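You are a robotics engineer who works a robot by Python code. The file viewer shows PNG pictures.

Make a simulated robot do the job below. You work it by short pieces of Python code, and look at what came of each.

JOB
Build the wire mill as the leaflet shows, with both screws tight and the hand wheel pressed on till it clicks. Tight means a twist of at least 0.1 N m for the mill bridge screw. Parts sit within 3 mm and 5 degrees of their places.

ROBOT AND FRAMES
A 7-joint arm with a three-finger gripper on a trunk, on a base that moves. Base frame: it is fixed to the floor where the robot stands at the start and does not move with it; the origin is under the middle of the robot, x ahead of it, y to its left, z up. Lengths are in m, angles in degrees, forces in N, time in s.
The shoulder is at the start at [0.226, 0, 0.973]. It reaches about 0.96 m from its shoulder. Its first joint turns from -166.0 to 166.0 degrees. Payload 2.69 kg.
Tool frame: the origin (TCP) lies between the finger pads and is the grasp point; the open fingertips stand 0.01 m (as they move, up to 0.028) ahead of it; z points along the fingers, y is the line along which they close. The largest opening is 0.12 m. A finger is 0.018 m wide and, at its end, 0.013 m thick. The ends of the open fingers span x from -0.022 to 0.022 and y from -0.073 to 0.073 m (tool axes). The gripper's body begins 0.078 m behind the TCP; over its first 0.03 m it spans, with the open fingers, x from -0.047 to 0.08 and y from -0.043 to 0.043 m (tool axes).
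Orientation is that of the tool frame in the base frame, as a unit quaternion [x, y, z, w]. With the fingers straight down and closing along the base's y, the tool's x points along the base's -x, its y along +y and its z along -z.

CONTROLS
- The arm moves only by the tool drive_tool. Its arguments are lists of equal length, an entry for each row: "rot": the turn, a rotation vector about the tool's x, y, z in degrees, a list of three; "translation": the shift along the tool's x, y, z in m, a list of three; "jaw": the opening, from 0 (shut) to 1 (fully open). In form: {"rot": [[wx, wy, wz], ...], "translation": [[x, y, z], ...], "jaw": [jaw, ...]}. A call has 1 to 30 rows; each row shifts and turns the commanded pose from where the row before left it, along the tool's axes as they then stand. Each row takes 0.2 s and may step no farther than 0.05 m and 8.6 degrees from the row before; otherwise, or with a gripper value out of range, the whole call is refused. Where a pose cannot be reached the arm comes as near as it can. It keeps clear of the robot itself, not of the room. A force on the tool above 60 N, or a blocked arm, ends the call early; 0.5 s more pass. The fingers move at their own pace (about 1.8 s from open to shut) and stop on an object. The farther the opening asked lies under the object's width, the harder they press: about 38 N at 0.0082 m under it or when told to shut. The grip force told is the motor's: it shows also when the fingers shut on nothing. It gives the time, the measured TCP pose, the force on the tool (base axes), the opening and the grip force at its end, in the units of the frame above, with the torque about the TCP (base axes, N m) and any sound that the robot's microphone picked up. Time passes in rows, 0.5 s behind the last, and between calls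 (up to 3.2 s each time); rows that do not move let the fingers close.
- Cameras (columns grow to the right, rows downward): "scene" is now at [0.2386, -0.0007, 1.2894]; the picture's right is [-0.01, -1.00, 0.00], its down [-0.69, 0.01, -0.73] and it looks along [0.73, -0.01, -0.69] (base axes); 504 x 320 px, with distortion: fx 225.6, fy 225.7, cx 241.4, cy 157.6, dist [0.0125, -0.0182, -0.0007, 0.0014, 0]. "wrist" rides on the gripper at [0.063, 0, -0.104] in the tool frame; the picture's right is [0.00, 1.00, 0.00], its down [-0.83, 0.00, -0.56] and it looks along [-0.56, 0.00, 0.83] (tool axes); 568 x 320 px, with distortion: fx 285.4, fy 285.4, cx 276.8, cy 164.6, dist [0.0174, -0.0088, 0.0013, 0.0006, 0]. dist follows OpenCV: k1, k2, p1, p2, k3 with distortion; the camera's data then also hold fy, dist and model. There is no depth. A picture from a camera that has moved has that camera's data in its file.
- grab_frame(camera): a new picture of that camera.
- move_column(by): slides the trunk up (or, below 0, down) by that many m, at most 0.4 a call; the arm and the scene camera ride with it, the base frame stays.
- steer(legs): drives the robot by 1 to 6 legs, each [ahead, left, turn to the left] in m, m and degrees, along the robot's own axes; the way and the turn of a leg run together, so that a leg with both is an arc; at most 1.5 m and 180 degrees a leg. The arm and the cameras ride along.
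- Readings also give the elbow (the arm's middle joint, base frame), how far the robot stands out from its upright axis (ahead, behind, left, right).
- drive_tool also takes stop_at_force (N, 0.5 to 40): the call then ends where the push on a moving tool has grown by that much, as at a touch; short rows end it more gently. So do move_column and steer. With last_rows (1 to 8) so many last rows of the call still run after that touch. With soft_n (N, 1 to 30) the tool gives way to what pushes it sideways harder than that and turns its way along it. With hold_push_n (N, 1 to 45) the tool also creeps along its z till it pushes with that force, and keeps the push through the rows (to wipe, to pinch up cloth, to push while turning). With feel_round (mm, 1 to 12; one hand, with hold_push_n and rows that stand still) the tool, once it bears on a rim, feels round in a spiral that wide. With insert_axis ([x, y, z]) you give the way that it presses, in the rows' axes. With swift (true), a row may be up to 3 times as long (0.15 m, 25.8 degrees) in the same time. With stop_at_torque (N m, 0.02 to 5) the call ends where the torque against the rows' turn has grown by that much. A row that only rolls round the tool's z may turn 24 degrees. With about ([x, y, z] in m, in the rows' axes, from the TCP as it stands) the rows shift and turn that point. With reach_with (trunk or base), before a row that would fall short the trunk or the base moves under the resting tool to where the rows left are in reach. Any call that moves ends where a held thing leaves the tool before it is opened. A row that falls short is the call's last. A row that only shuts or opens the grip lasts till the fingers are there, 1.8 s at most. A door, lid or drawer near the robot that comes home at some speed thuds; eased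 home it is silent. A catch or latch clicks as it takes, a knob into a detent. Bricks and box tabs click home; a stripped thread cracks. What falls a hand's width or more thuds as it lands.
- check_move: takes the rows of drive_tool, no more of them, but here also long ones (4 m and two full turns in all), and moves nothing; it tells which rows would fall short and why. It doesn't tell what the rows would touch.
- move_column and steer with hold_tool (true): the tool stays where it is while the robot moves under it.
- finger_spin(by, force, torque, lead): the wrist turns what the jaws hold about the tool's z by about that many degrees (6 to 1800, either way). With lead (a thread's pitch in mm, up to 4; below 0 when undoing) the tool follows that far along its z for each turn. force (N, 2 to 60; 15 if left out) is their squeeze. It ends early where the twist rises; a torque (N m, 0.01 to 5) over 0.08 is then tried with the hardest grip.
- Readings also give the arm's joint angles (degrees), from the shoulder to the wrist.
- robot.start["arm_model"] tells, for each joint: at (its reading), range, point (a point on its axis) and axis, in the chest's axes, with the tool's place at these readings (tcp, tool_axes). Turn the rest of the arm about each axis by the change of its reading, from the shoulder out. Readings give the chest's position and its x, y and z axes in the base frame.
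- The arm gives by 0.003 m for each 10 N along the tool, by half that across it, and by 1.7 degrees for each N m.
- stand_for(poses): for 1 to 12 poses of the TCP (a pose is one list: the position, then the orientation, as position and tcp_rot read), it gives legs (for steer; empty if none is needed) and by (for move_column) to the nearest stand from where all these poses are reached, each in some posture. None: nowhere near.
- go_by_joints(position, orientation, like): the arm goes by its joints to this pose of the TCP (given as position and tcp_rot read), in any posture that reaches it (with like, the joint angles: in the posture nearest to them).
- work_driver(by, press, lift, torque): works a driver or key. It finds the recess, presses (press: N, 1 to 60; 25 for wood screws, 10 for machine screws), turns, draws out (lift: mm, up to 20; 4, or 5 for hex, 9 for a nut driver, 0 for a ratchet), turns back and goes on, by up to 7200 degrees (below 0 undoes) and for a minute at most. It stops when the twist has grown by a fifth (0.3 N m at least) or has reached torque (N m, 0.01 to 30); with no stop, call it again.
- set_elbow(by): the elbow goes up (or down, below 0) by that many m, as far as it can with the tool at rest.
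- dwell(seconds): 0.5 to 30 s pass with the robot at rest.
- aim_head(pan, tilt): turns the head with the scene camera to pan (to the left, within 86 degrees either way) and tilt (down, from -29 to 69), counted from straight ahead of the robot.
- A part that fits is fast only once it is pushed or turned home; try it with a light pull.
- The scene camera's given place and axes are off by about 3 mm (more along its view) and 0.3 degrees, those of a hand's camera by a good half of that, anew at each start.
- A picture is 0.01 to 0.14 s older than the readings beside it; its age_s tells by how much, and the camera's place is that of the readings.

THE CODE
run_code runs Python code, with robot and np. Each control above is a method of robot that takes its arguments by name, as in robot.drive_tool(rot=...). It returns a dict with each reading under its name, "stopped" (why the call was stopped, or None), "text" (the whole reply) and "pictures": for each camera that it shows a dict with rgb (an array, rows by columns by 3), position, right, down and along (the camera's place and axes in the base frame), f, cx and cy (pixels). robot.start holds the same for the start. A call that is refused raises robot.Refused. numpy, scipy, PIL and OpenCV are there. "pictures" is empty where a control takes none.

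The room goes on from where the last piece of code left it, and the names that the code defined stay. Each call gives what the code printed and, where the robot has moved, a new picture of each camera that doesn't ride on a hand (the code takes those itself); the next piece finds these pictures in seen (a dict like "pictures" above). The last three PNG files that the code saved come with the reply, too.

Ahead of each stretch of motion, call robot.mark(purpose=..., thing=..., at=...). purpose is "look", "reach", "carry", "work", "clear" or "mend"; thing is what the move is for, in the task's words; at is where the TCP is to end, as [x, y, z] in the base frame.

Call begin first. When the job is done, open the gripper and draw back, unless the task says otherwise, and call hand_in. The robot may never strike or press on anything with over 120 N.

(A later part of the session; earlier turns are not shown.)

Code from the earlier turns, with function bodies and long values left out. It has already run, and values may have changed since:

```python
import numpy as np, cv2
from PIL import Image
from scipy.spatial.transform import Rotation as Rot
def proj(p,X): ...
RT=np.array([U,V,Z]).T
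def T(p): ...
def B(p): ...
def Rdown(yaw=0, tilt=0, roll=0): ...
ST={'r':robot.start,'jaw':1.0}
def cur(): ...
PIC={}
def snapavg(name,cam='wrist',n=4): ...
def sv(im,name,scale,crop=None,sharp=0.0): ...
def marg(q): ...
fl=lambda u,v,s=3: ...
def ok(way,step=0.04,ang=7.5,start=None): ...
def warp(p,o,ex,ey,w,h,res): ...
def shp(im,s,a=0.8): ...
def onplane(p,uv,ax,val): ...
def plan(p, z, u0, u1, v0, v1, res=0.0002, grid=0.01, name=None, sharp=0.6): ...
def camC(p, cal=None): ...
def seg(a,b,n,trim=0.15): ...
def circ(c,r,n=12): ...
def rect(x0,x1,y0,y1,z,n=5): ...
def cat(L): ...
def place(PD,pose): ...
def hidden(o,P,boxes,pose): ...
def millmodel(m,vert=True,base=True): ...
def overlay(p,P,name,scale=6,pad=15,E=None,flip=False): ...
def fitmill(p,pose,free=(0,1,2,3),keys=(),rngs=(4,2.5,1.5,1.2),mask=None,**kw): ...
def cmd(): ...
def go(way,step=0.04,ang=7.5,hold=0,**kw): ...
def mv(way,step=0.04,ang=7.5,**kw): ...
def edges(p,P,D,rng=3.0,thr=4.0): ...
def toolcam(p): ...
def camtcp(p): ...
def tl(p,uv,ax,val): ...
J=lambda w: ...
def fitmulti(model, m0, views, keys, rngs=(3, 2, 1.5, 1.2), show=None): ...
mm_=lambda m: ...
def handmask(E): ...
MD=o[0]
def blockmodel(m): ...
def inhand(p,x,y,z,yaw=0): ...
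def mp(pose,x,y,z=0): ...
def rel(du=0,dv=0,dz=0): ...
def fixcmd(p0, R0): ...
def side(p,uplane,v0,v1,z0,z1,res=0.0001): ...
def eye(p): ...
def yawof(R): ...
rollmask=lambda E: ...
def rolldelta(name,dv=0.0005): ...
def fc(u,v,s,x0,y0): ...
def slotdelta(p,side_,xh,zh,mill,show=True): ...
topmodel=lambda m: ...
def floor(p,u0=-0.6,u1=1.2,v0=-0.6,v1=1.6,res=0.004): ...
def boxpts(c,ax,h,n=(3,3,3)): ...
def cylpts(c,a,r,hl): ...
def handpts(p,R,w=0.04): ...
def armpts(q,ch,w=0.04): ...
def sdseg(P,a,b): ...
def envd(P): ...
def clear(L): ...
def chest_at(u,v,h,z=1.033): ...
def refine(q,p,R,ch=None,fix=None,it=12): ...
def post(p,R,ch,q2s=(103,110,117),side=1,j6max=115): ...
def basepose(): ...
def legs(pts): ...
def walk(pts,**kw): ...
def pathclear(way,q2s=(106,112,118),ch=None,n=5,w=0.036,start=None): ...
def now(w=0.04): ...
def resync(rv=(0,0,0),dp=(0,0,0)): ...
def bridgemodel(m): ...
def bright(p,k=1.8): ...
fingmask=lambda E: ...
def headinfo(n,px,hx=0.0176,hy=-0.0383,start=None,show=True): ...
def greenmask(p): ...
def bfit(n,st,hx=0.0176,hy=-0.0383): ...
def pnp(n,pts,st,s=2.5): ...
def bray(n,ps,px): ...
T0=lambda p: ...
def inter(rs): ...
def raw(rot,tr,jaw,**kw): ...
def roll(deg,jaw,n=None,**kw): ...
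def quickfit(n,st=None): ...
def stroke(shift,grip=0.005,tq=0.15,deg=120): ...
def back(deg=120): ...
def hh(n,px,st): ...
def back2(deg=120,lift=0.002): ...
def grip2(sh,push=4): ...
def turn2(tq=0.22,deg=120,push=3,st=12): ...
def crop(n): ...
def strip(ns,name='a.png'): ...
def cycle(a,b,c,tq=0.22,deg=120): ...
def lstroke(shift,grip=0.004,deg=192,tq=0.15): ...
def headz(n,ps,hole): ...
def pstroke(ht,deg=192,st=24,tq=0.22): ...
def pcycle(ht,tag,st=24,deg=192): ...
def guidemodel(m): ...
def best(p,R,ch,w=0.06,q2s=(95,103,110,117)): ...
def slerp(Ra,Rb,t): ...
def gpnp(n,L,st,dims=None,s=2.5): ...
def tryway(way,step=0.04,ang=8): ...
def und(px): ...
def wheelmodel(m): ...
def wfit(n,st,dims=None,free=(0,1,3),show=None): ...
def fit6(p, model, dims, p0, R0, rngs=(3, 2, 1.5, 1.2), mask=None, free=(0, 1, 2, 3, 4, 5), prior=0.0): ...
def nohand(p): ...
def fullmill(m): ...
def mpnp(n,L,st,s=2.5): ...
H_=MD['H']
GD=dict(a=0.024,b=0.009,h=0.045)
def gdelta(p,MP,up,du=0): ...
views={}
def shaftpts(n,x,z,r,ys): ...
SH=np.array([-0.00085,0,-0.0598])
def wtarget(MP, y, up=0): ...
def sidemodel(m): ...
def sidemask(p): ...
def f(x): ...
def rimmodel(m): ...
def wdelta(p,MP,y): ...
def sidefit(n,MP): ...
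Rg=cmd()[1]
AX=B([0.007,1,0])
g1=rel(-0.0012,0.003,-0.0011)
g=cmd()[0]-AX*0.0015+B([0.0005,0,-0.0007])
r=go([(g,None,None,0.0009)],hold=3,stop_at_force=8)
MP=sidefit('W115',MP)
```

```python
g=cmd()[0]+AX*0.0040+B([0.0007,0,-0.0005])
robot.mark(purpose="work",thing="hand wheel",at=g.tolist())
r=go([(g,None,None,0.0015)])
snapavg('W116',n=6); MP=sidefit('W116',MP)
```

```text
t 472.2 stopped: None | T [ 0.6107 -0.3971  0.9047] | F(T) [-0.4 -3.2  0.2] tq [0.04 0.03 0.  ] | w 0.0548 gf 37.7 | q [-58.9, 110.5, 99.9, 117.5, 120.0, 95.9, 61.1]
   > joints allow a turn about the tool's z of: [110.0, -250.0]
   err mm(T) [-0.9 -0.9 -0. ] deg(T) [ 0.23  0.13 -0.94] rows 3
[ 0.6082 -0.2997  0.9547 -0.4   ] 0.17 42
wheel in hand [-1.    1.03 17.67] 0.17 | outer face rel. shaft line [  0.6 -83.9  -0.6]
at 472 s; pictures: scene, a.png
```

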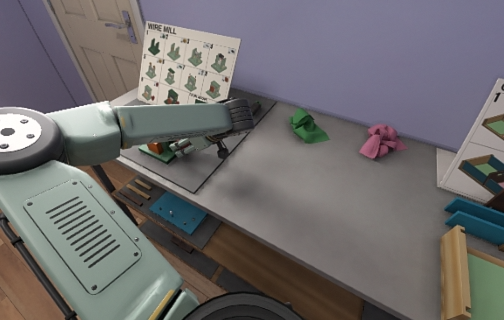

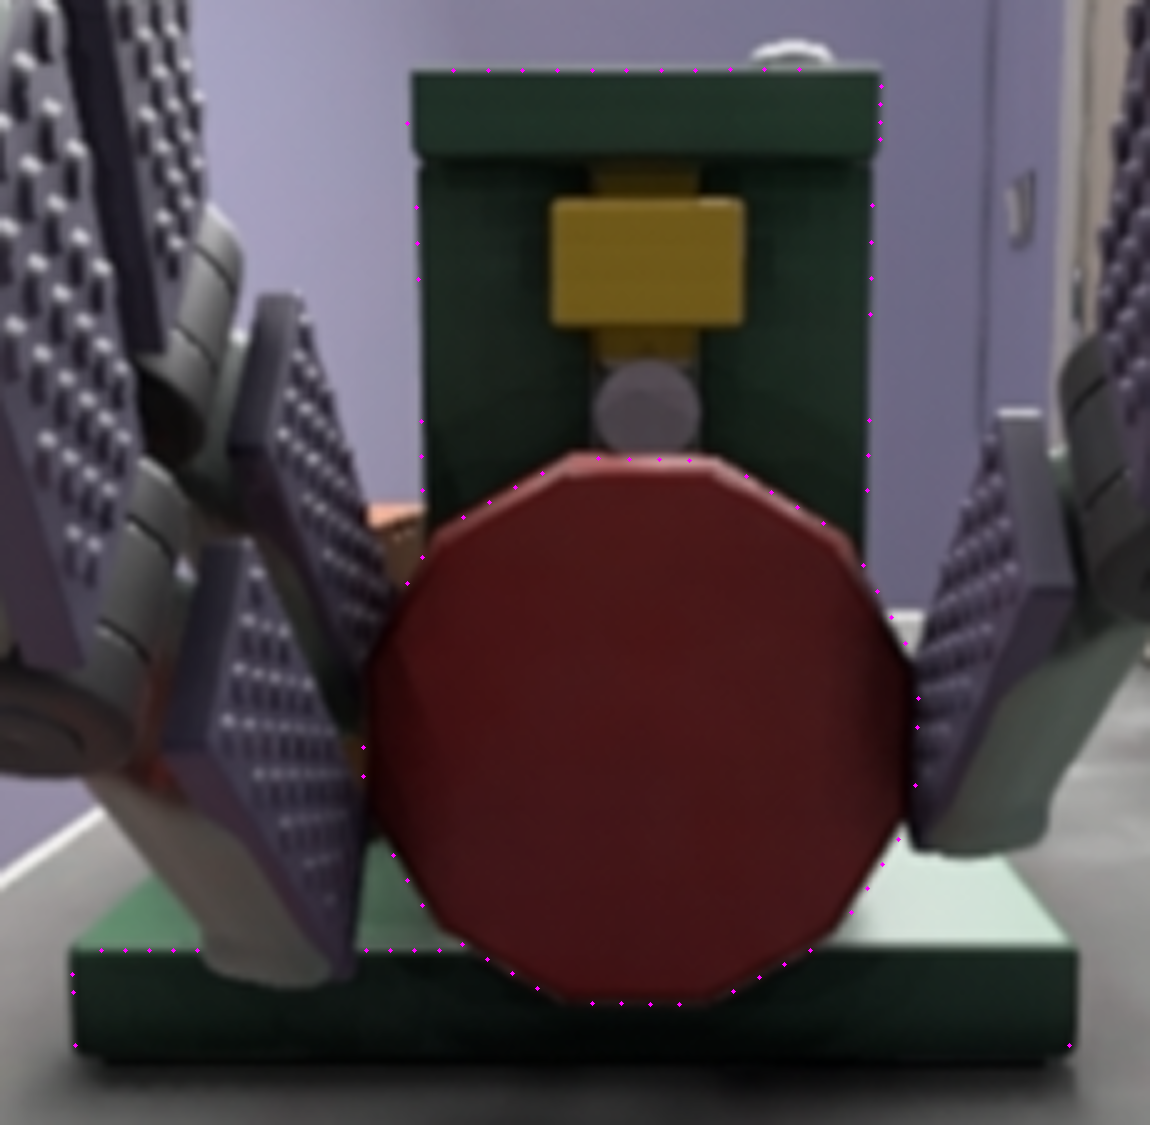

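```python
R0=cmd()[1]; p0=cmd()[0]
way=[(None,None,J(0.058)),(None,None,J(0.072)),(p0-R0[:,2]*0.04+[0,0,0.005],None,J(0.085),0.014),(B([0.603,-0.43,0.99]),Rdown(86,25),J(0.10)),(B([0.59,-0.39,1.035]),Rdown(78,2),None)]
tryway(way,0.025,7)
robot.mark(purpose="clear",thing="hand wheel",at=way[-1][0].tolist())
r=mv(way,0.025,7)
p=snapavg('W117',n=8); sv(p['rgb'][::-1,::-1],'a.png',2.5)
uv=proj(p,B([0.6095,-0.362,0.89])[None])[0]; x_,y_=567-int(uv[0]),319-int(uv[1])
sv((255*(p['rgb'][::-1,::-1]/255.)**0.75).astype(np.uint8),'b.png',12,crop=(x_-42,y_-38,x_+42,y_+42),sharp=0.5)
```

```text
14 every row is in reach
t 475.9 stopped: None | T [ 0.5903 -0.3903  1.0362] | F(T) [ 0.2  0.1 -0.3] tq [-0.    0.02  0.  ] | w 0.0999 gf 0.1 | q [-64.2, 108.1, 74.5, 84.2, 74.8, 105.5, 108.8]
   > joints allow a turn about the tool's z of: [60.0, -280.0]
   err mm(T) [ 0.3 -0.3  1.2] deg(T) [ 0.17 -0.39 -1.14] rows 14
at 476 s; pictures: scene, a.png, b.png
```

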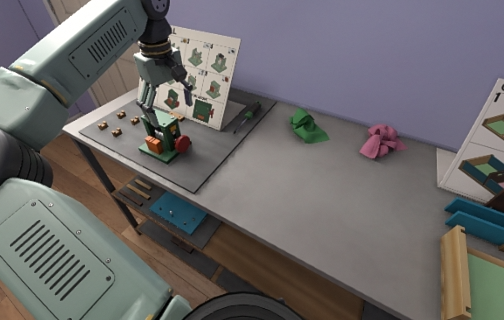

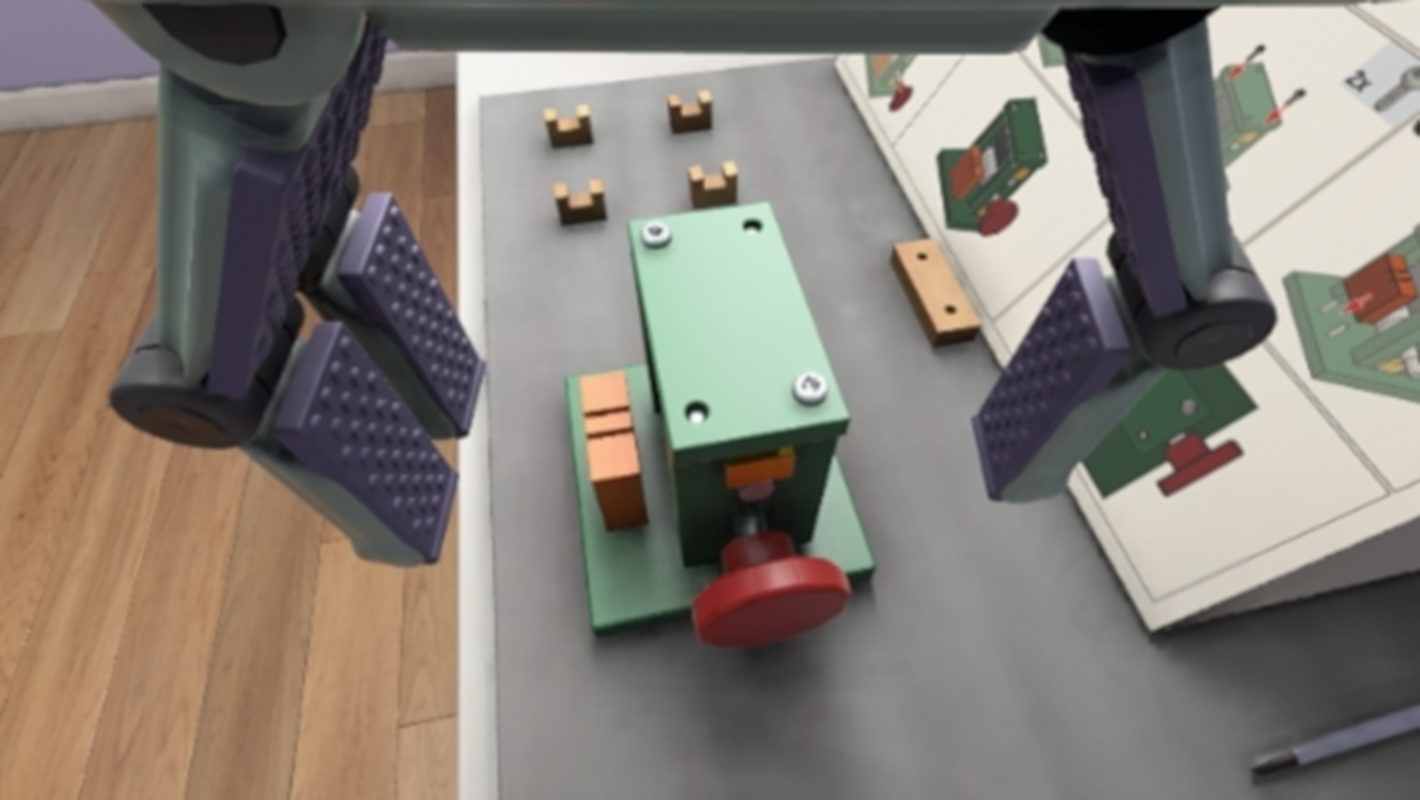

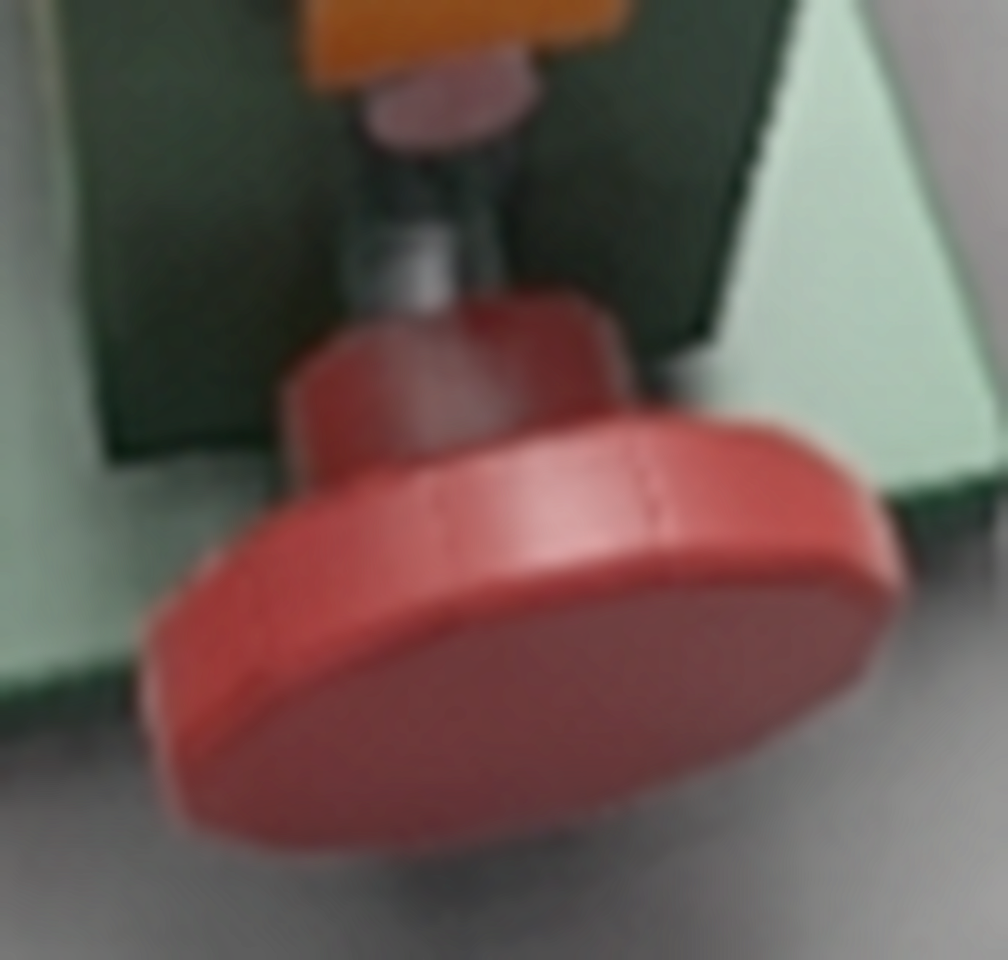

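```python
p=PIC['W117']; tp,tR=camtcp(p)
x=pnp('W117',[((628,221),(-1,1,'c')),((769,203),(1,1,'c')),((849,419),(1,-1,'c')),((672,448),(-1,-1,'c')),((752,225),(1,1,'h')),((696,411),(-1,-1,'h'))],[0.609,-0.300,0.96,0])
m,pp,er,pm=fitmulti(fullmill,MD,[dict(p=p,pose=x-[0,0,0.0097,0],mask=nohand(p))],[],rngs=(3,2,1.5,1.2)); MPf=pp[0]; print(np.round(MPf,4),er,len(pm[0]))
Rz=RT@Rot.from_euler('z',MPf[3],degrees=True).as_matrix(); O=B(MPf[:3])
WR=Rz@np.array([[1,0,0],[0,0,-1],[0,1,0.]])   # wheel z = -y of the mill
def wmod(m):
    a=wheelmodel(dict(r=0.0263,t=0.01))[0]; b=wheelmodel(dict(r=0.0279,t=0.0085))[0]
    top=np.nonzero(b[0][48:,1]>0.012)[0]+48; bot=np.nonzero(b[0][:48,1]<-0.008)[0]; up=np.nonzero(a[0][:48,1]>0.004)[0]
    return (np.vstack([a[0][up],b[0][top]-[0,0,0.0012],b[0][bot]-[0,0,0.0012]]),np.vstack([a[1][up],b[1][top],b[1][bot]])),[]
for y0 in (-0.080,-0.083):
    wp_,wR_,er,pts=fit6(p,wmod,{},O+Rz@(SH+[0,y0,0]),WR,rngs=(3,2,1.5),free=(0,2,3,4,5))
    print('wheel outer face',np.round(Rz.T@(wp_-O)*1000,1),'axis',np.round(Rz.T@wR_[:,2],3),er)
gp_,gR_,er,pg_=fit6(p,guidemodel,GD,O+Rz@[-0.0462,0,-H_+0.045],Rz@Rot.from_euler('z',-90,degrees=True).as_matrix(),rngs=(3,2,1.5),free=(0,1,5))
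print('guide',np.round(Rz.T@(gp_-O)*1000,1),np.round(Rz.T@gR_[:,0],3),er)
overlay(p,np.vstack([pm[0],pts,pg_]),'a.png',scale=5,flip=True)
s=snapavg('S117','scene',n=8); sv(s,'b.png',14,crop=(130,100,205,172),sharp=0.5)
```

```text
[ 0.6086 -0.2992  0.9593 -0.9578] [ 0.1 -0.3 -0.3  0.2 -0.2  0.7  0.4 -0.2 -0.1 -0.4  0.  -0.1]
[ 0.6088 -0.2993  0.95   -0.7211] 0.31 136
wheel outer face [ -0.4 -83.  -59.9] axis [ 0.006 -0.999  0.05 ] 0.28
wheel outer face [ -0.6 -83.1 -59.8] axis [ 0.002 -0.999  0.041] 0.17
guide [-47.3  -0.1 -44.8] [ 0.012 -1.     0.   ] 0.22
at 476 s; pictures: a.png, b.png
```

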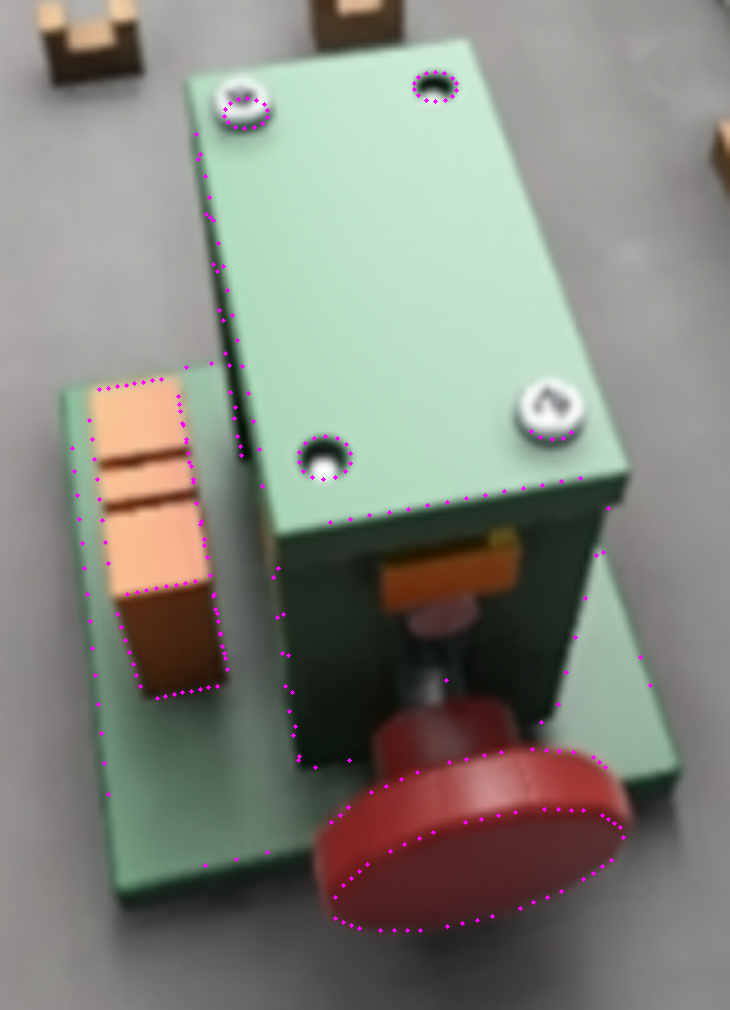

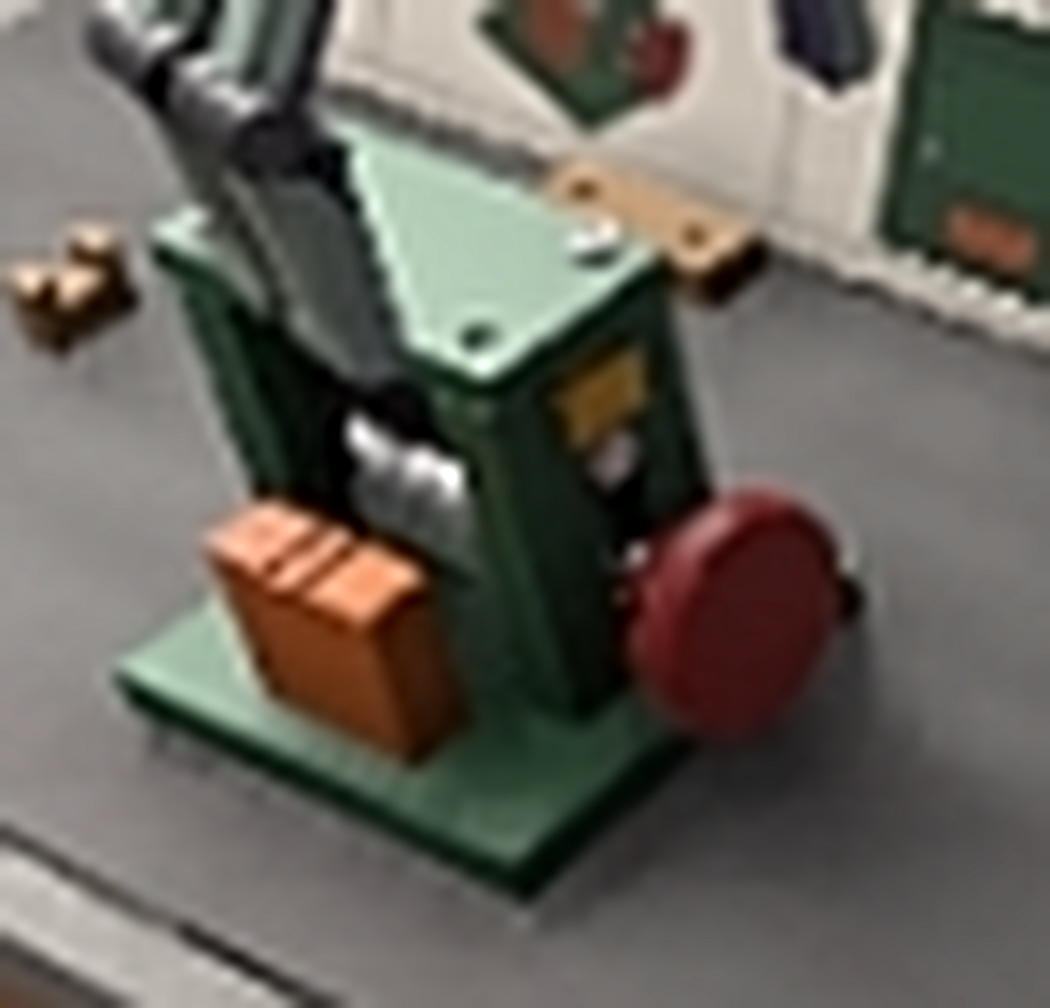

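```python
way=[(B([0.545,-0.332,1.015]),Rdown(28,4),J(0.12))]
tryway(way,0.02,7)
robot.mark(purpose="clear",thing="hand wheel",at=way[-1][0].tolist())
r=mv(way,0.02,7)
p=snapavg('W118',n=10); sv(p['rgb'][::-1,::-1],'a.png',2.5)
uv=proj(p,B([0.6095,-0.352,0.89])[None])[0]; x_,y_=567-int(uv[0]),319-int(uv[1])
sv((255*(p['rgb'][::-1,::-1]/255.)**0.7).astype(np.uint8),'b.png',14,crop=(x_-40,y_-32,x_+40,y_+32),sharp=0.5)
print(T(p['position']))
```

```text
8 every row is in reach
t 477.8 stopped: None | T [ 0.5439 -0.331   1.0157] | F(T) [-0.4  0.4 -0.2] tq [-0.01  0.01 -0.02] | w 0.12 gf 0.0 | q [-70.7, 103.6, 73.4, 82.9, 79.1, 104.0, 167.7]
   > joints allow a turn about the tool's z of: [0.0, -210.0]
   err mm(T) [-1.1  1.   0.7] deg(T) [ 0.16  0.21 -1.21] rows 8
[ 0.4812 -0.364   1.1143]
at 478 s; pictures: scene, a.png, b.png
```

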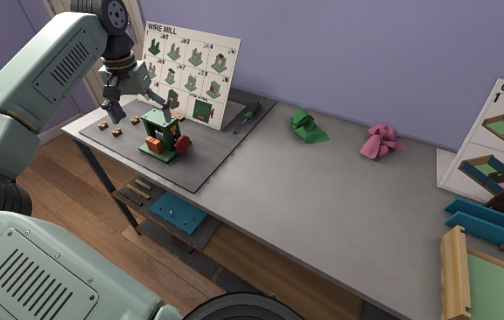

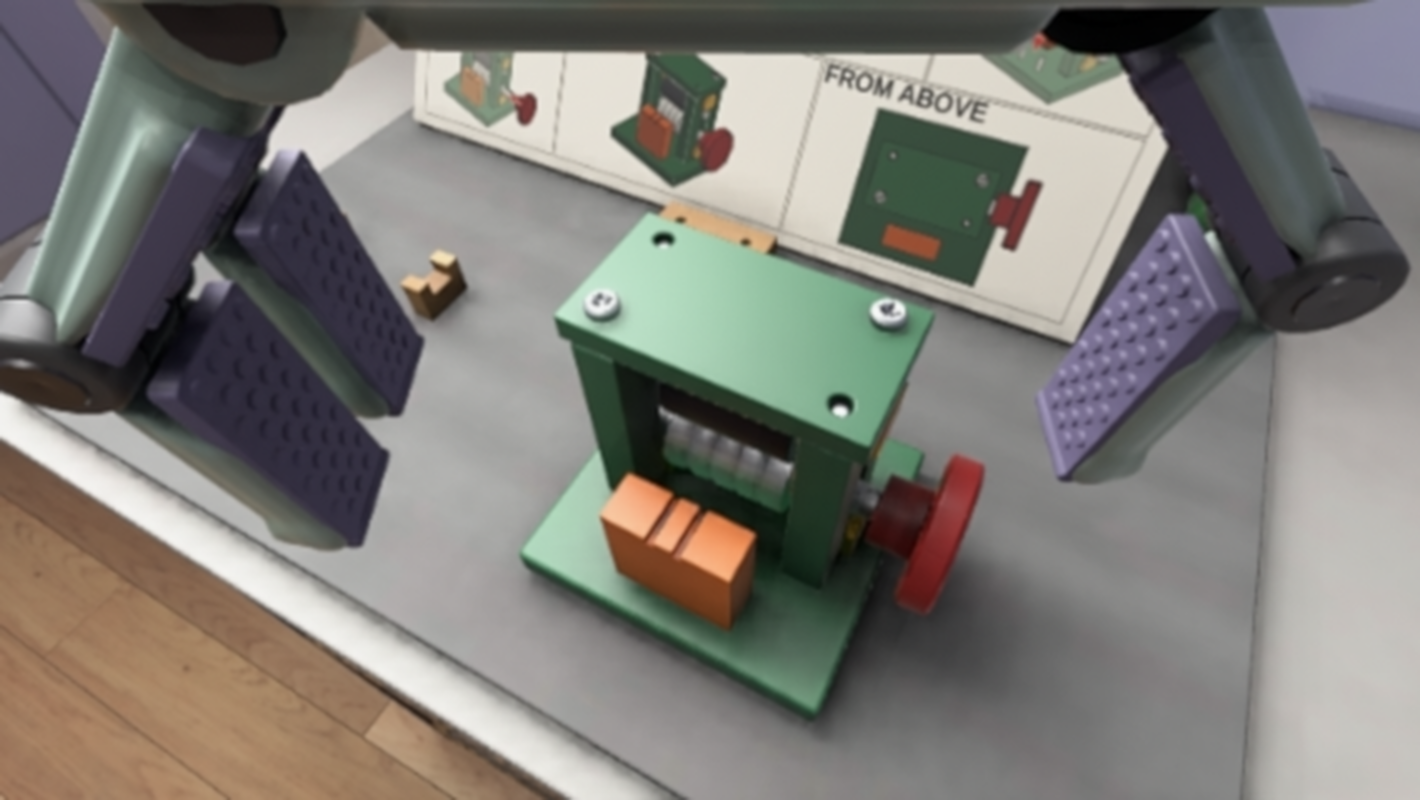

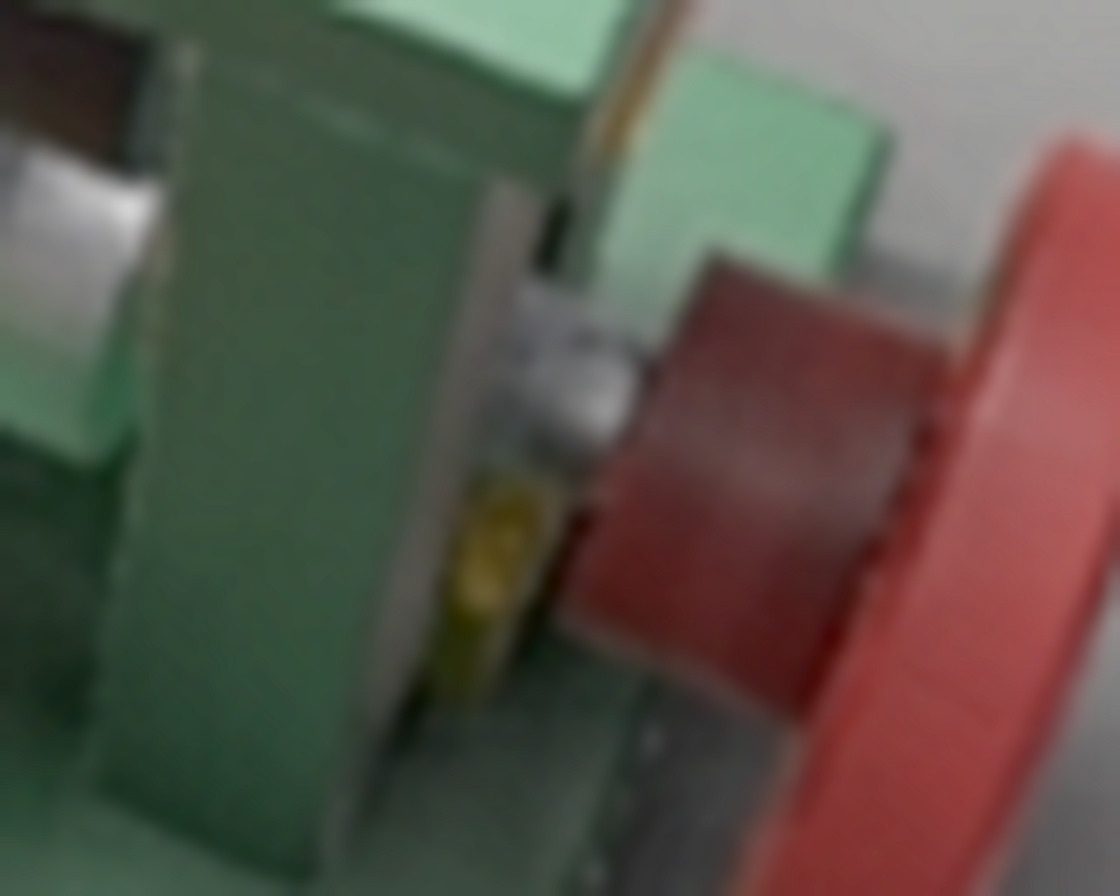

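```python
p=PIC['W118']
x=pnp('W118',[((555,318),(-1,1,'c')),((648,212),(1,1,'c')),((936,314),(1,-1,'c')),((870,446),(-1,-1,'c')),((664,239),(1,1,'h')),((841,403),(-1,-1,'h'))],[0.612,-0.301,0.96,0])
m,pp,er,pm=fitmulti(fullmill,MD,[dict(p=p,pose=x-[0,0,0.0097,0],mask=nohand(p))],[],rngs=(3,2,1.5,1.2)); views['W118']=pp[0]; print(np.round(pp[0],4),er,len(pm[0]))
def rectify(n,res=0.0001):
    ps=views[n]; p=PIC[n]; Rz=Rot.from_euler('z',ps[3],degrees=True).as_matrix(); o=(T0(p['position'])-ps[:3])@Rz
    d=np.array([o[0]-SH[0],0,o[2]-SH[2]]); d/=np.linalg.norm(d); w=np.array([d[2],0,-d[0]])
    ys=np.arange(0.055,-0.095,-res); ws=np.arange(0.016,-0.016,-res); Y,W=np.meshgrid(ys,ws)
    P=SH+Y[...,None]*[0,1,0]+W[...,None]*w; uv=proj(p,place((P.reshape(-1,3),P.reshape(-1,3)),ps)[0]).reshape(*Y.shape,2).astype(np.float32)
    im=cv2.remap(p['rgb'],uv[...,0],uv[...,1],cv2.INTER_LANCZOS4); im=(255*(im/255.)**0.7).astype(np.uint8)
    for y in range(50,-91,-10):
        X=int(round((0.055-y/1000)/res)); cv2.line(im,(X,0),(X,14),(255,255,0),1); cv2.putText(im,str(y),(X-14,30),0,0.45,(255,255,0),1)
    cv2.putText(im,n+' cam y %.0f'%(o[1]*1000),(5,310),0,0.6,(255,255,0),1); return im
Image.fromarray(np.vstack([rectify(n) for n in ['W106','W60','W118']])).save('a.png')
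```

```text
[ 0.6144 -0.301   0.9596 -0.5843] [ 0.4  0.6 -0.6 -0.4  0.6  1.   0.1 -0.4 -0.1 -0.3 -0.5 -0.5]
[ 0.6141 -0.3007  0.9503 -0.6409] 0.22 150
at 478 s; pictures: a.png
```

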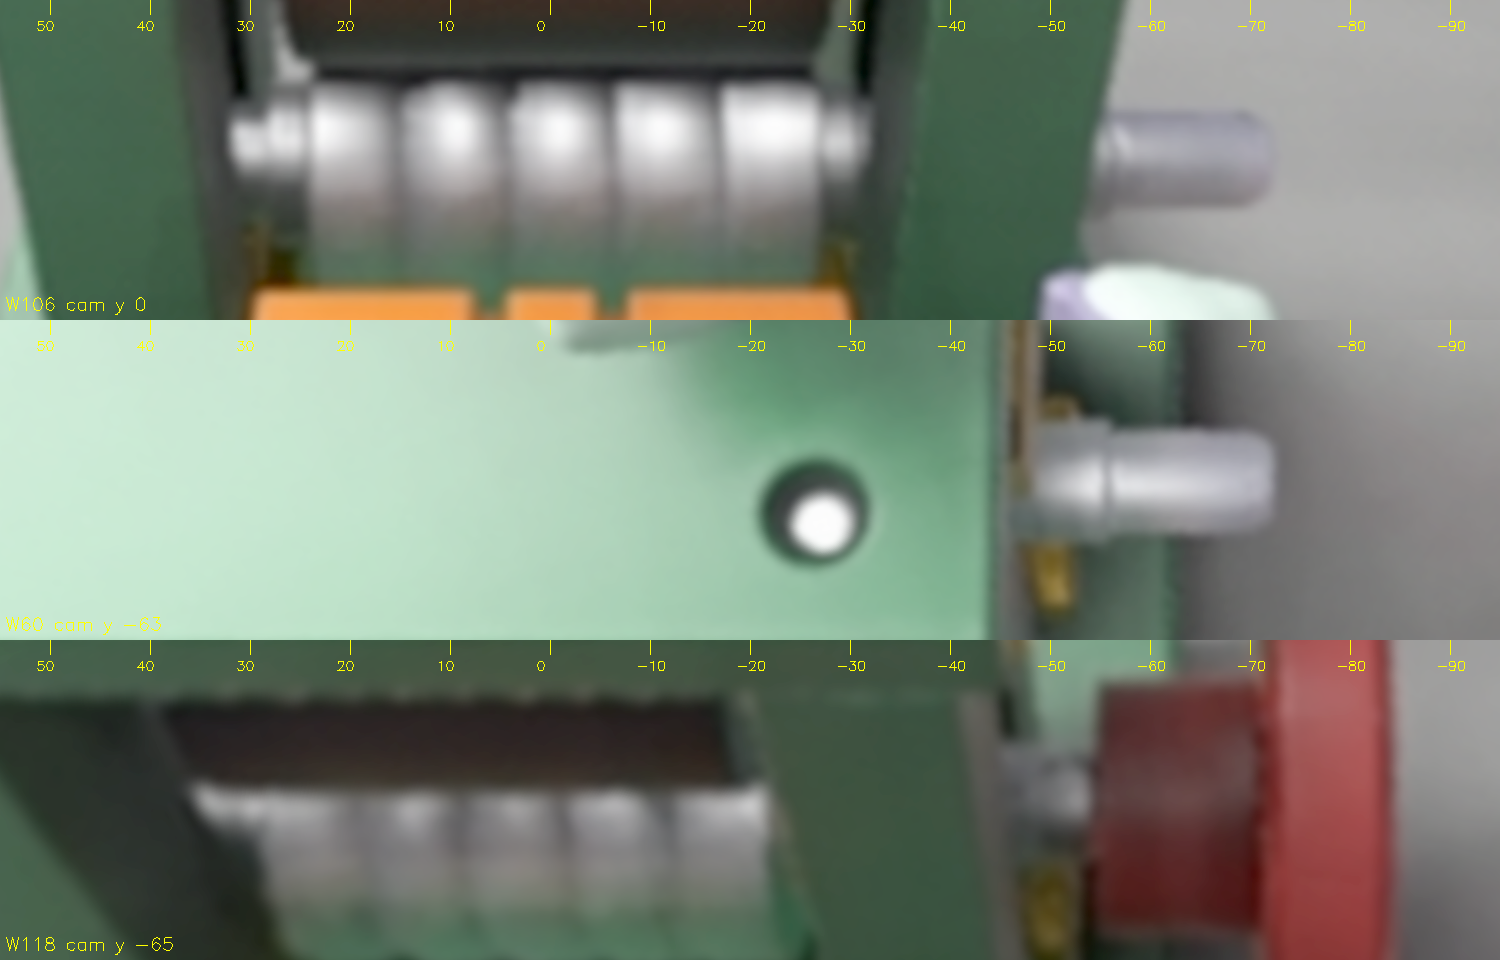

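```python
way=[(B([0.50,-0.36,1.09]),Rdown(38,12),J(0.12))]
tryway(way,0.03,7)
robot.mark(purpose="clear",thing="wire mill",at=way[-1][0].tolist())
r=mv(way,0.03,7)
p=snapavg('W119',n=4); sv(p['rgb'][::-1,::-1],'a.png',2.5)
s=snapavg('S119','scene',n=4); sv(s,'b.png',3)
```

```text
4 every row is in reach
t 479.1 stopped: None | T [ 0.5013 -0.3599  1.0892] | F(T) [-1.  -0.  -0.4] tq [-0.    0.02 -0.03] | w 0.12 gf 0.2 | q [-81.1, 107.5, 63.4, 93.2, 75.3, 103.1, 154.5]
   > joints allow a turn about the tool's z of: [20.0, -60.0]
   err mm(T) [ 1.3  0.1 -0.8] deg(T) [ 0.39 -0.08 -0.95] rows 4
at 479 s; pictures: scene, a.png, b.png
```

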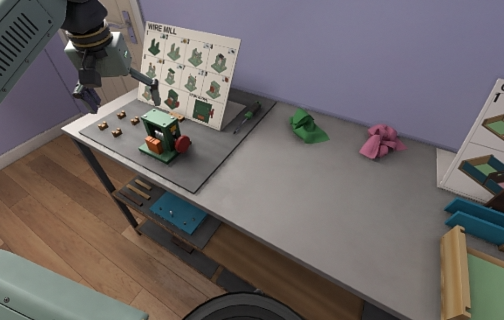

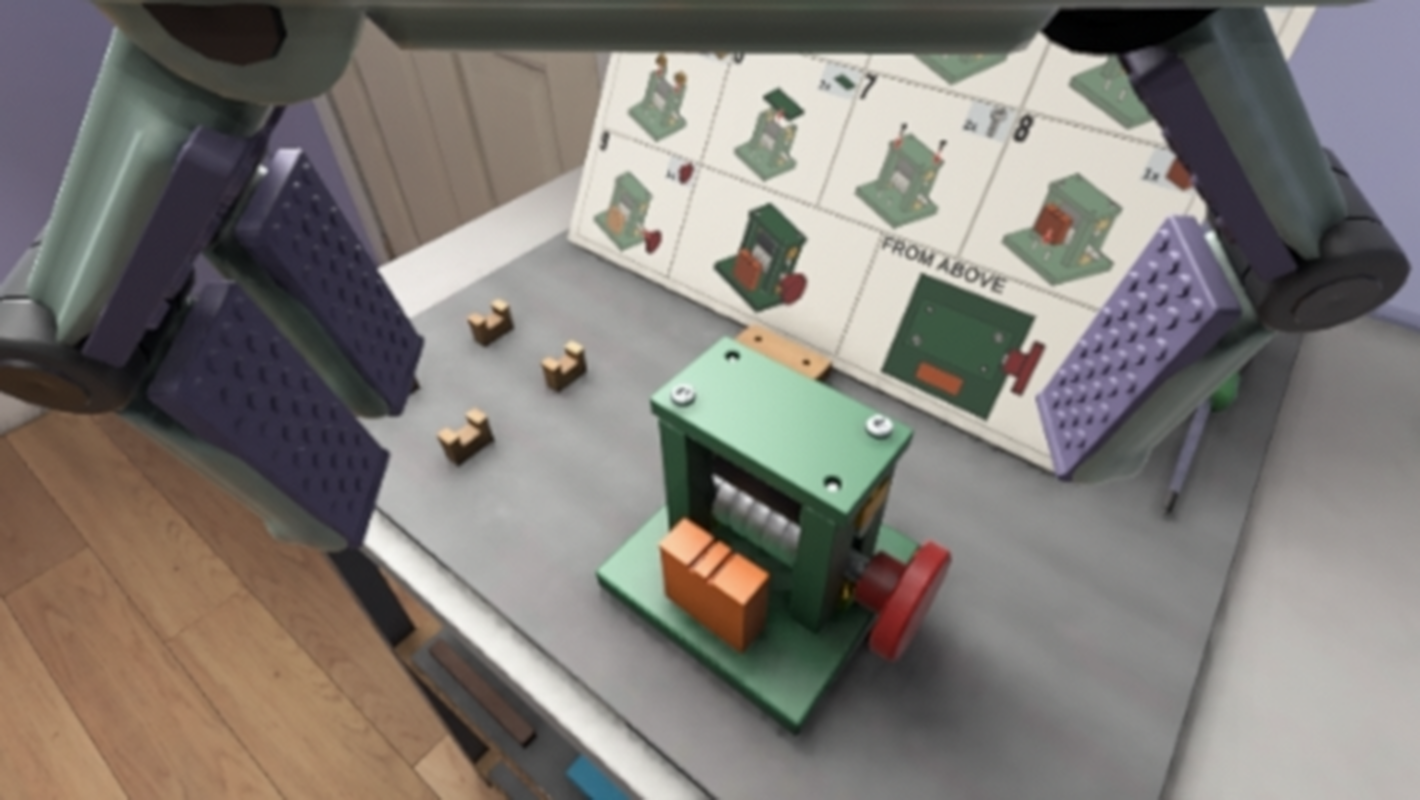

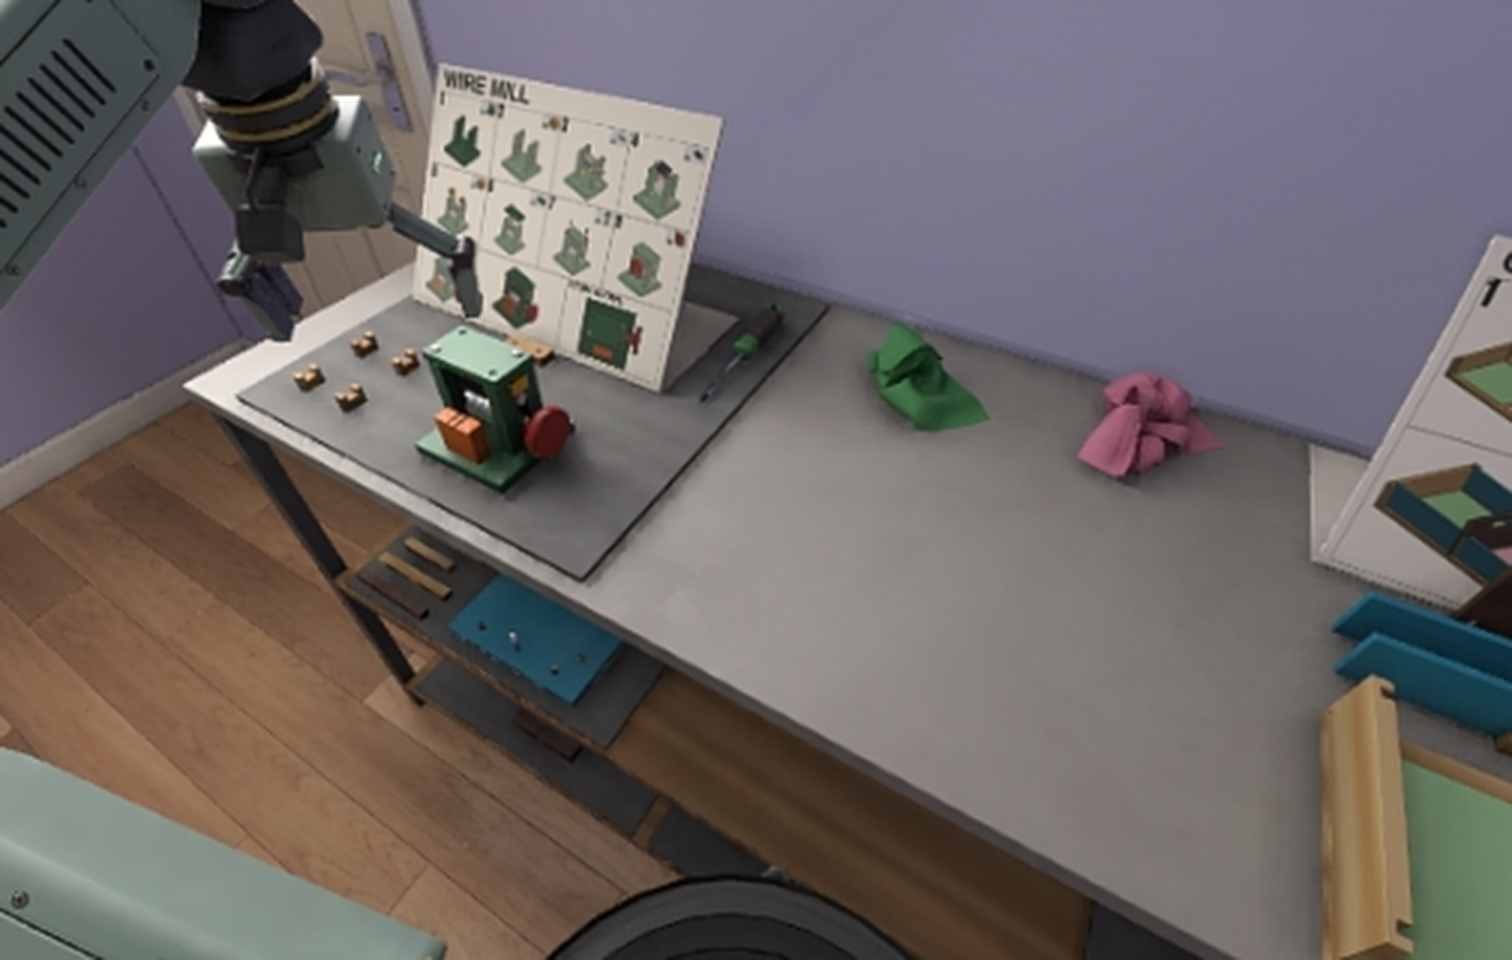

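Request:
hand_in()

```text
Handed in.
```

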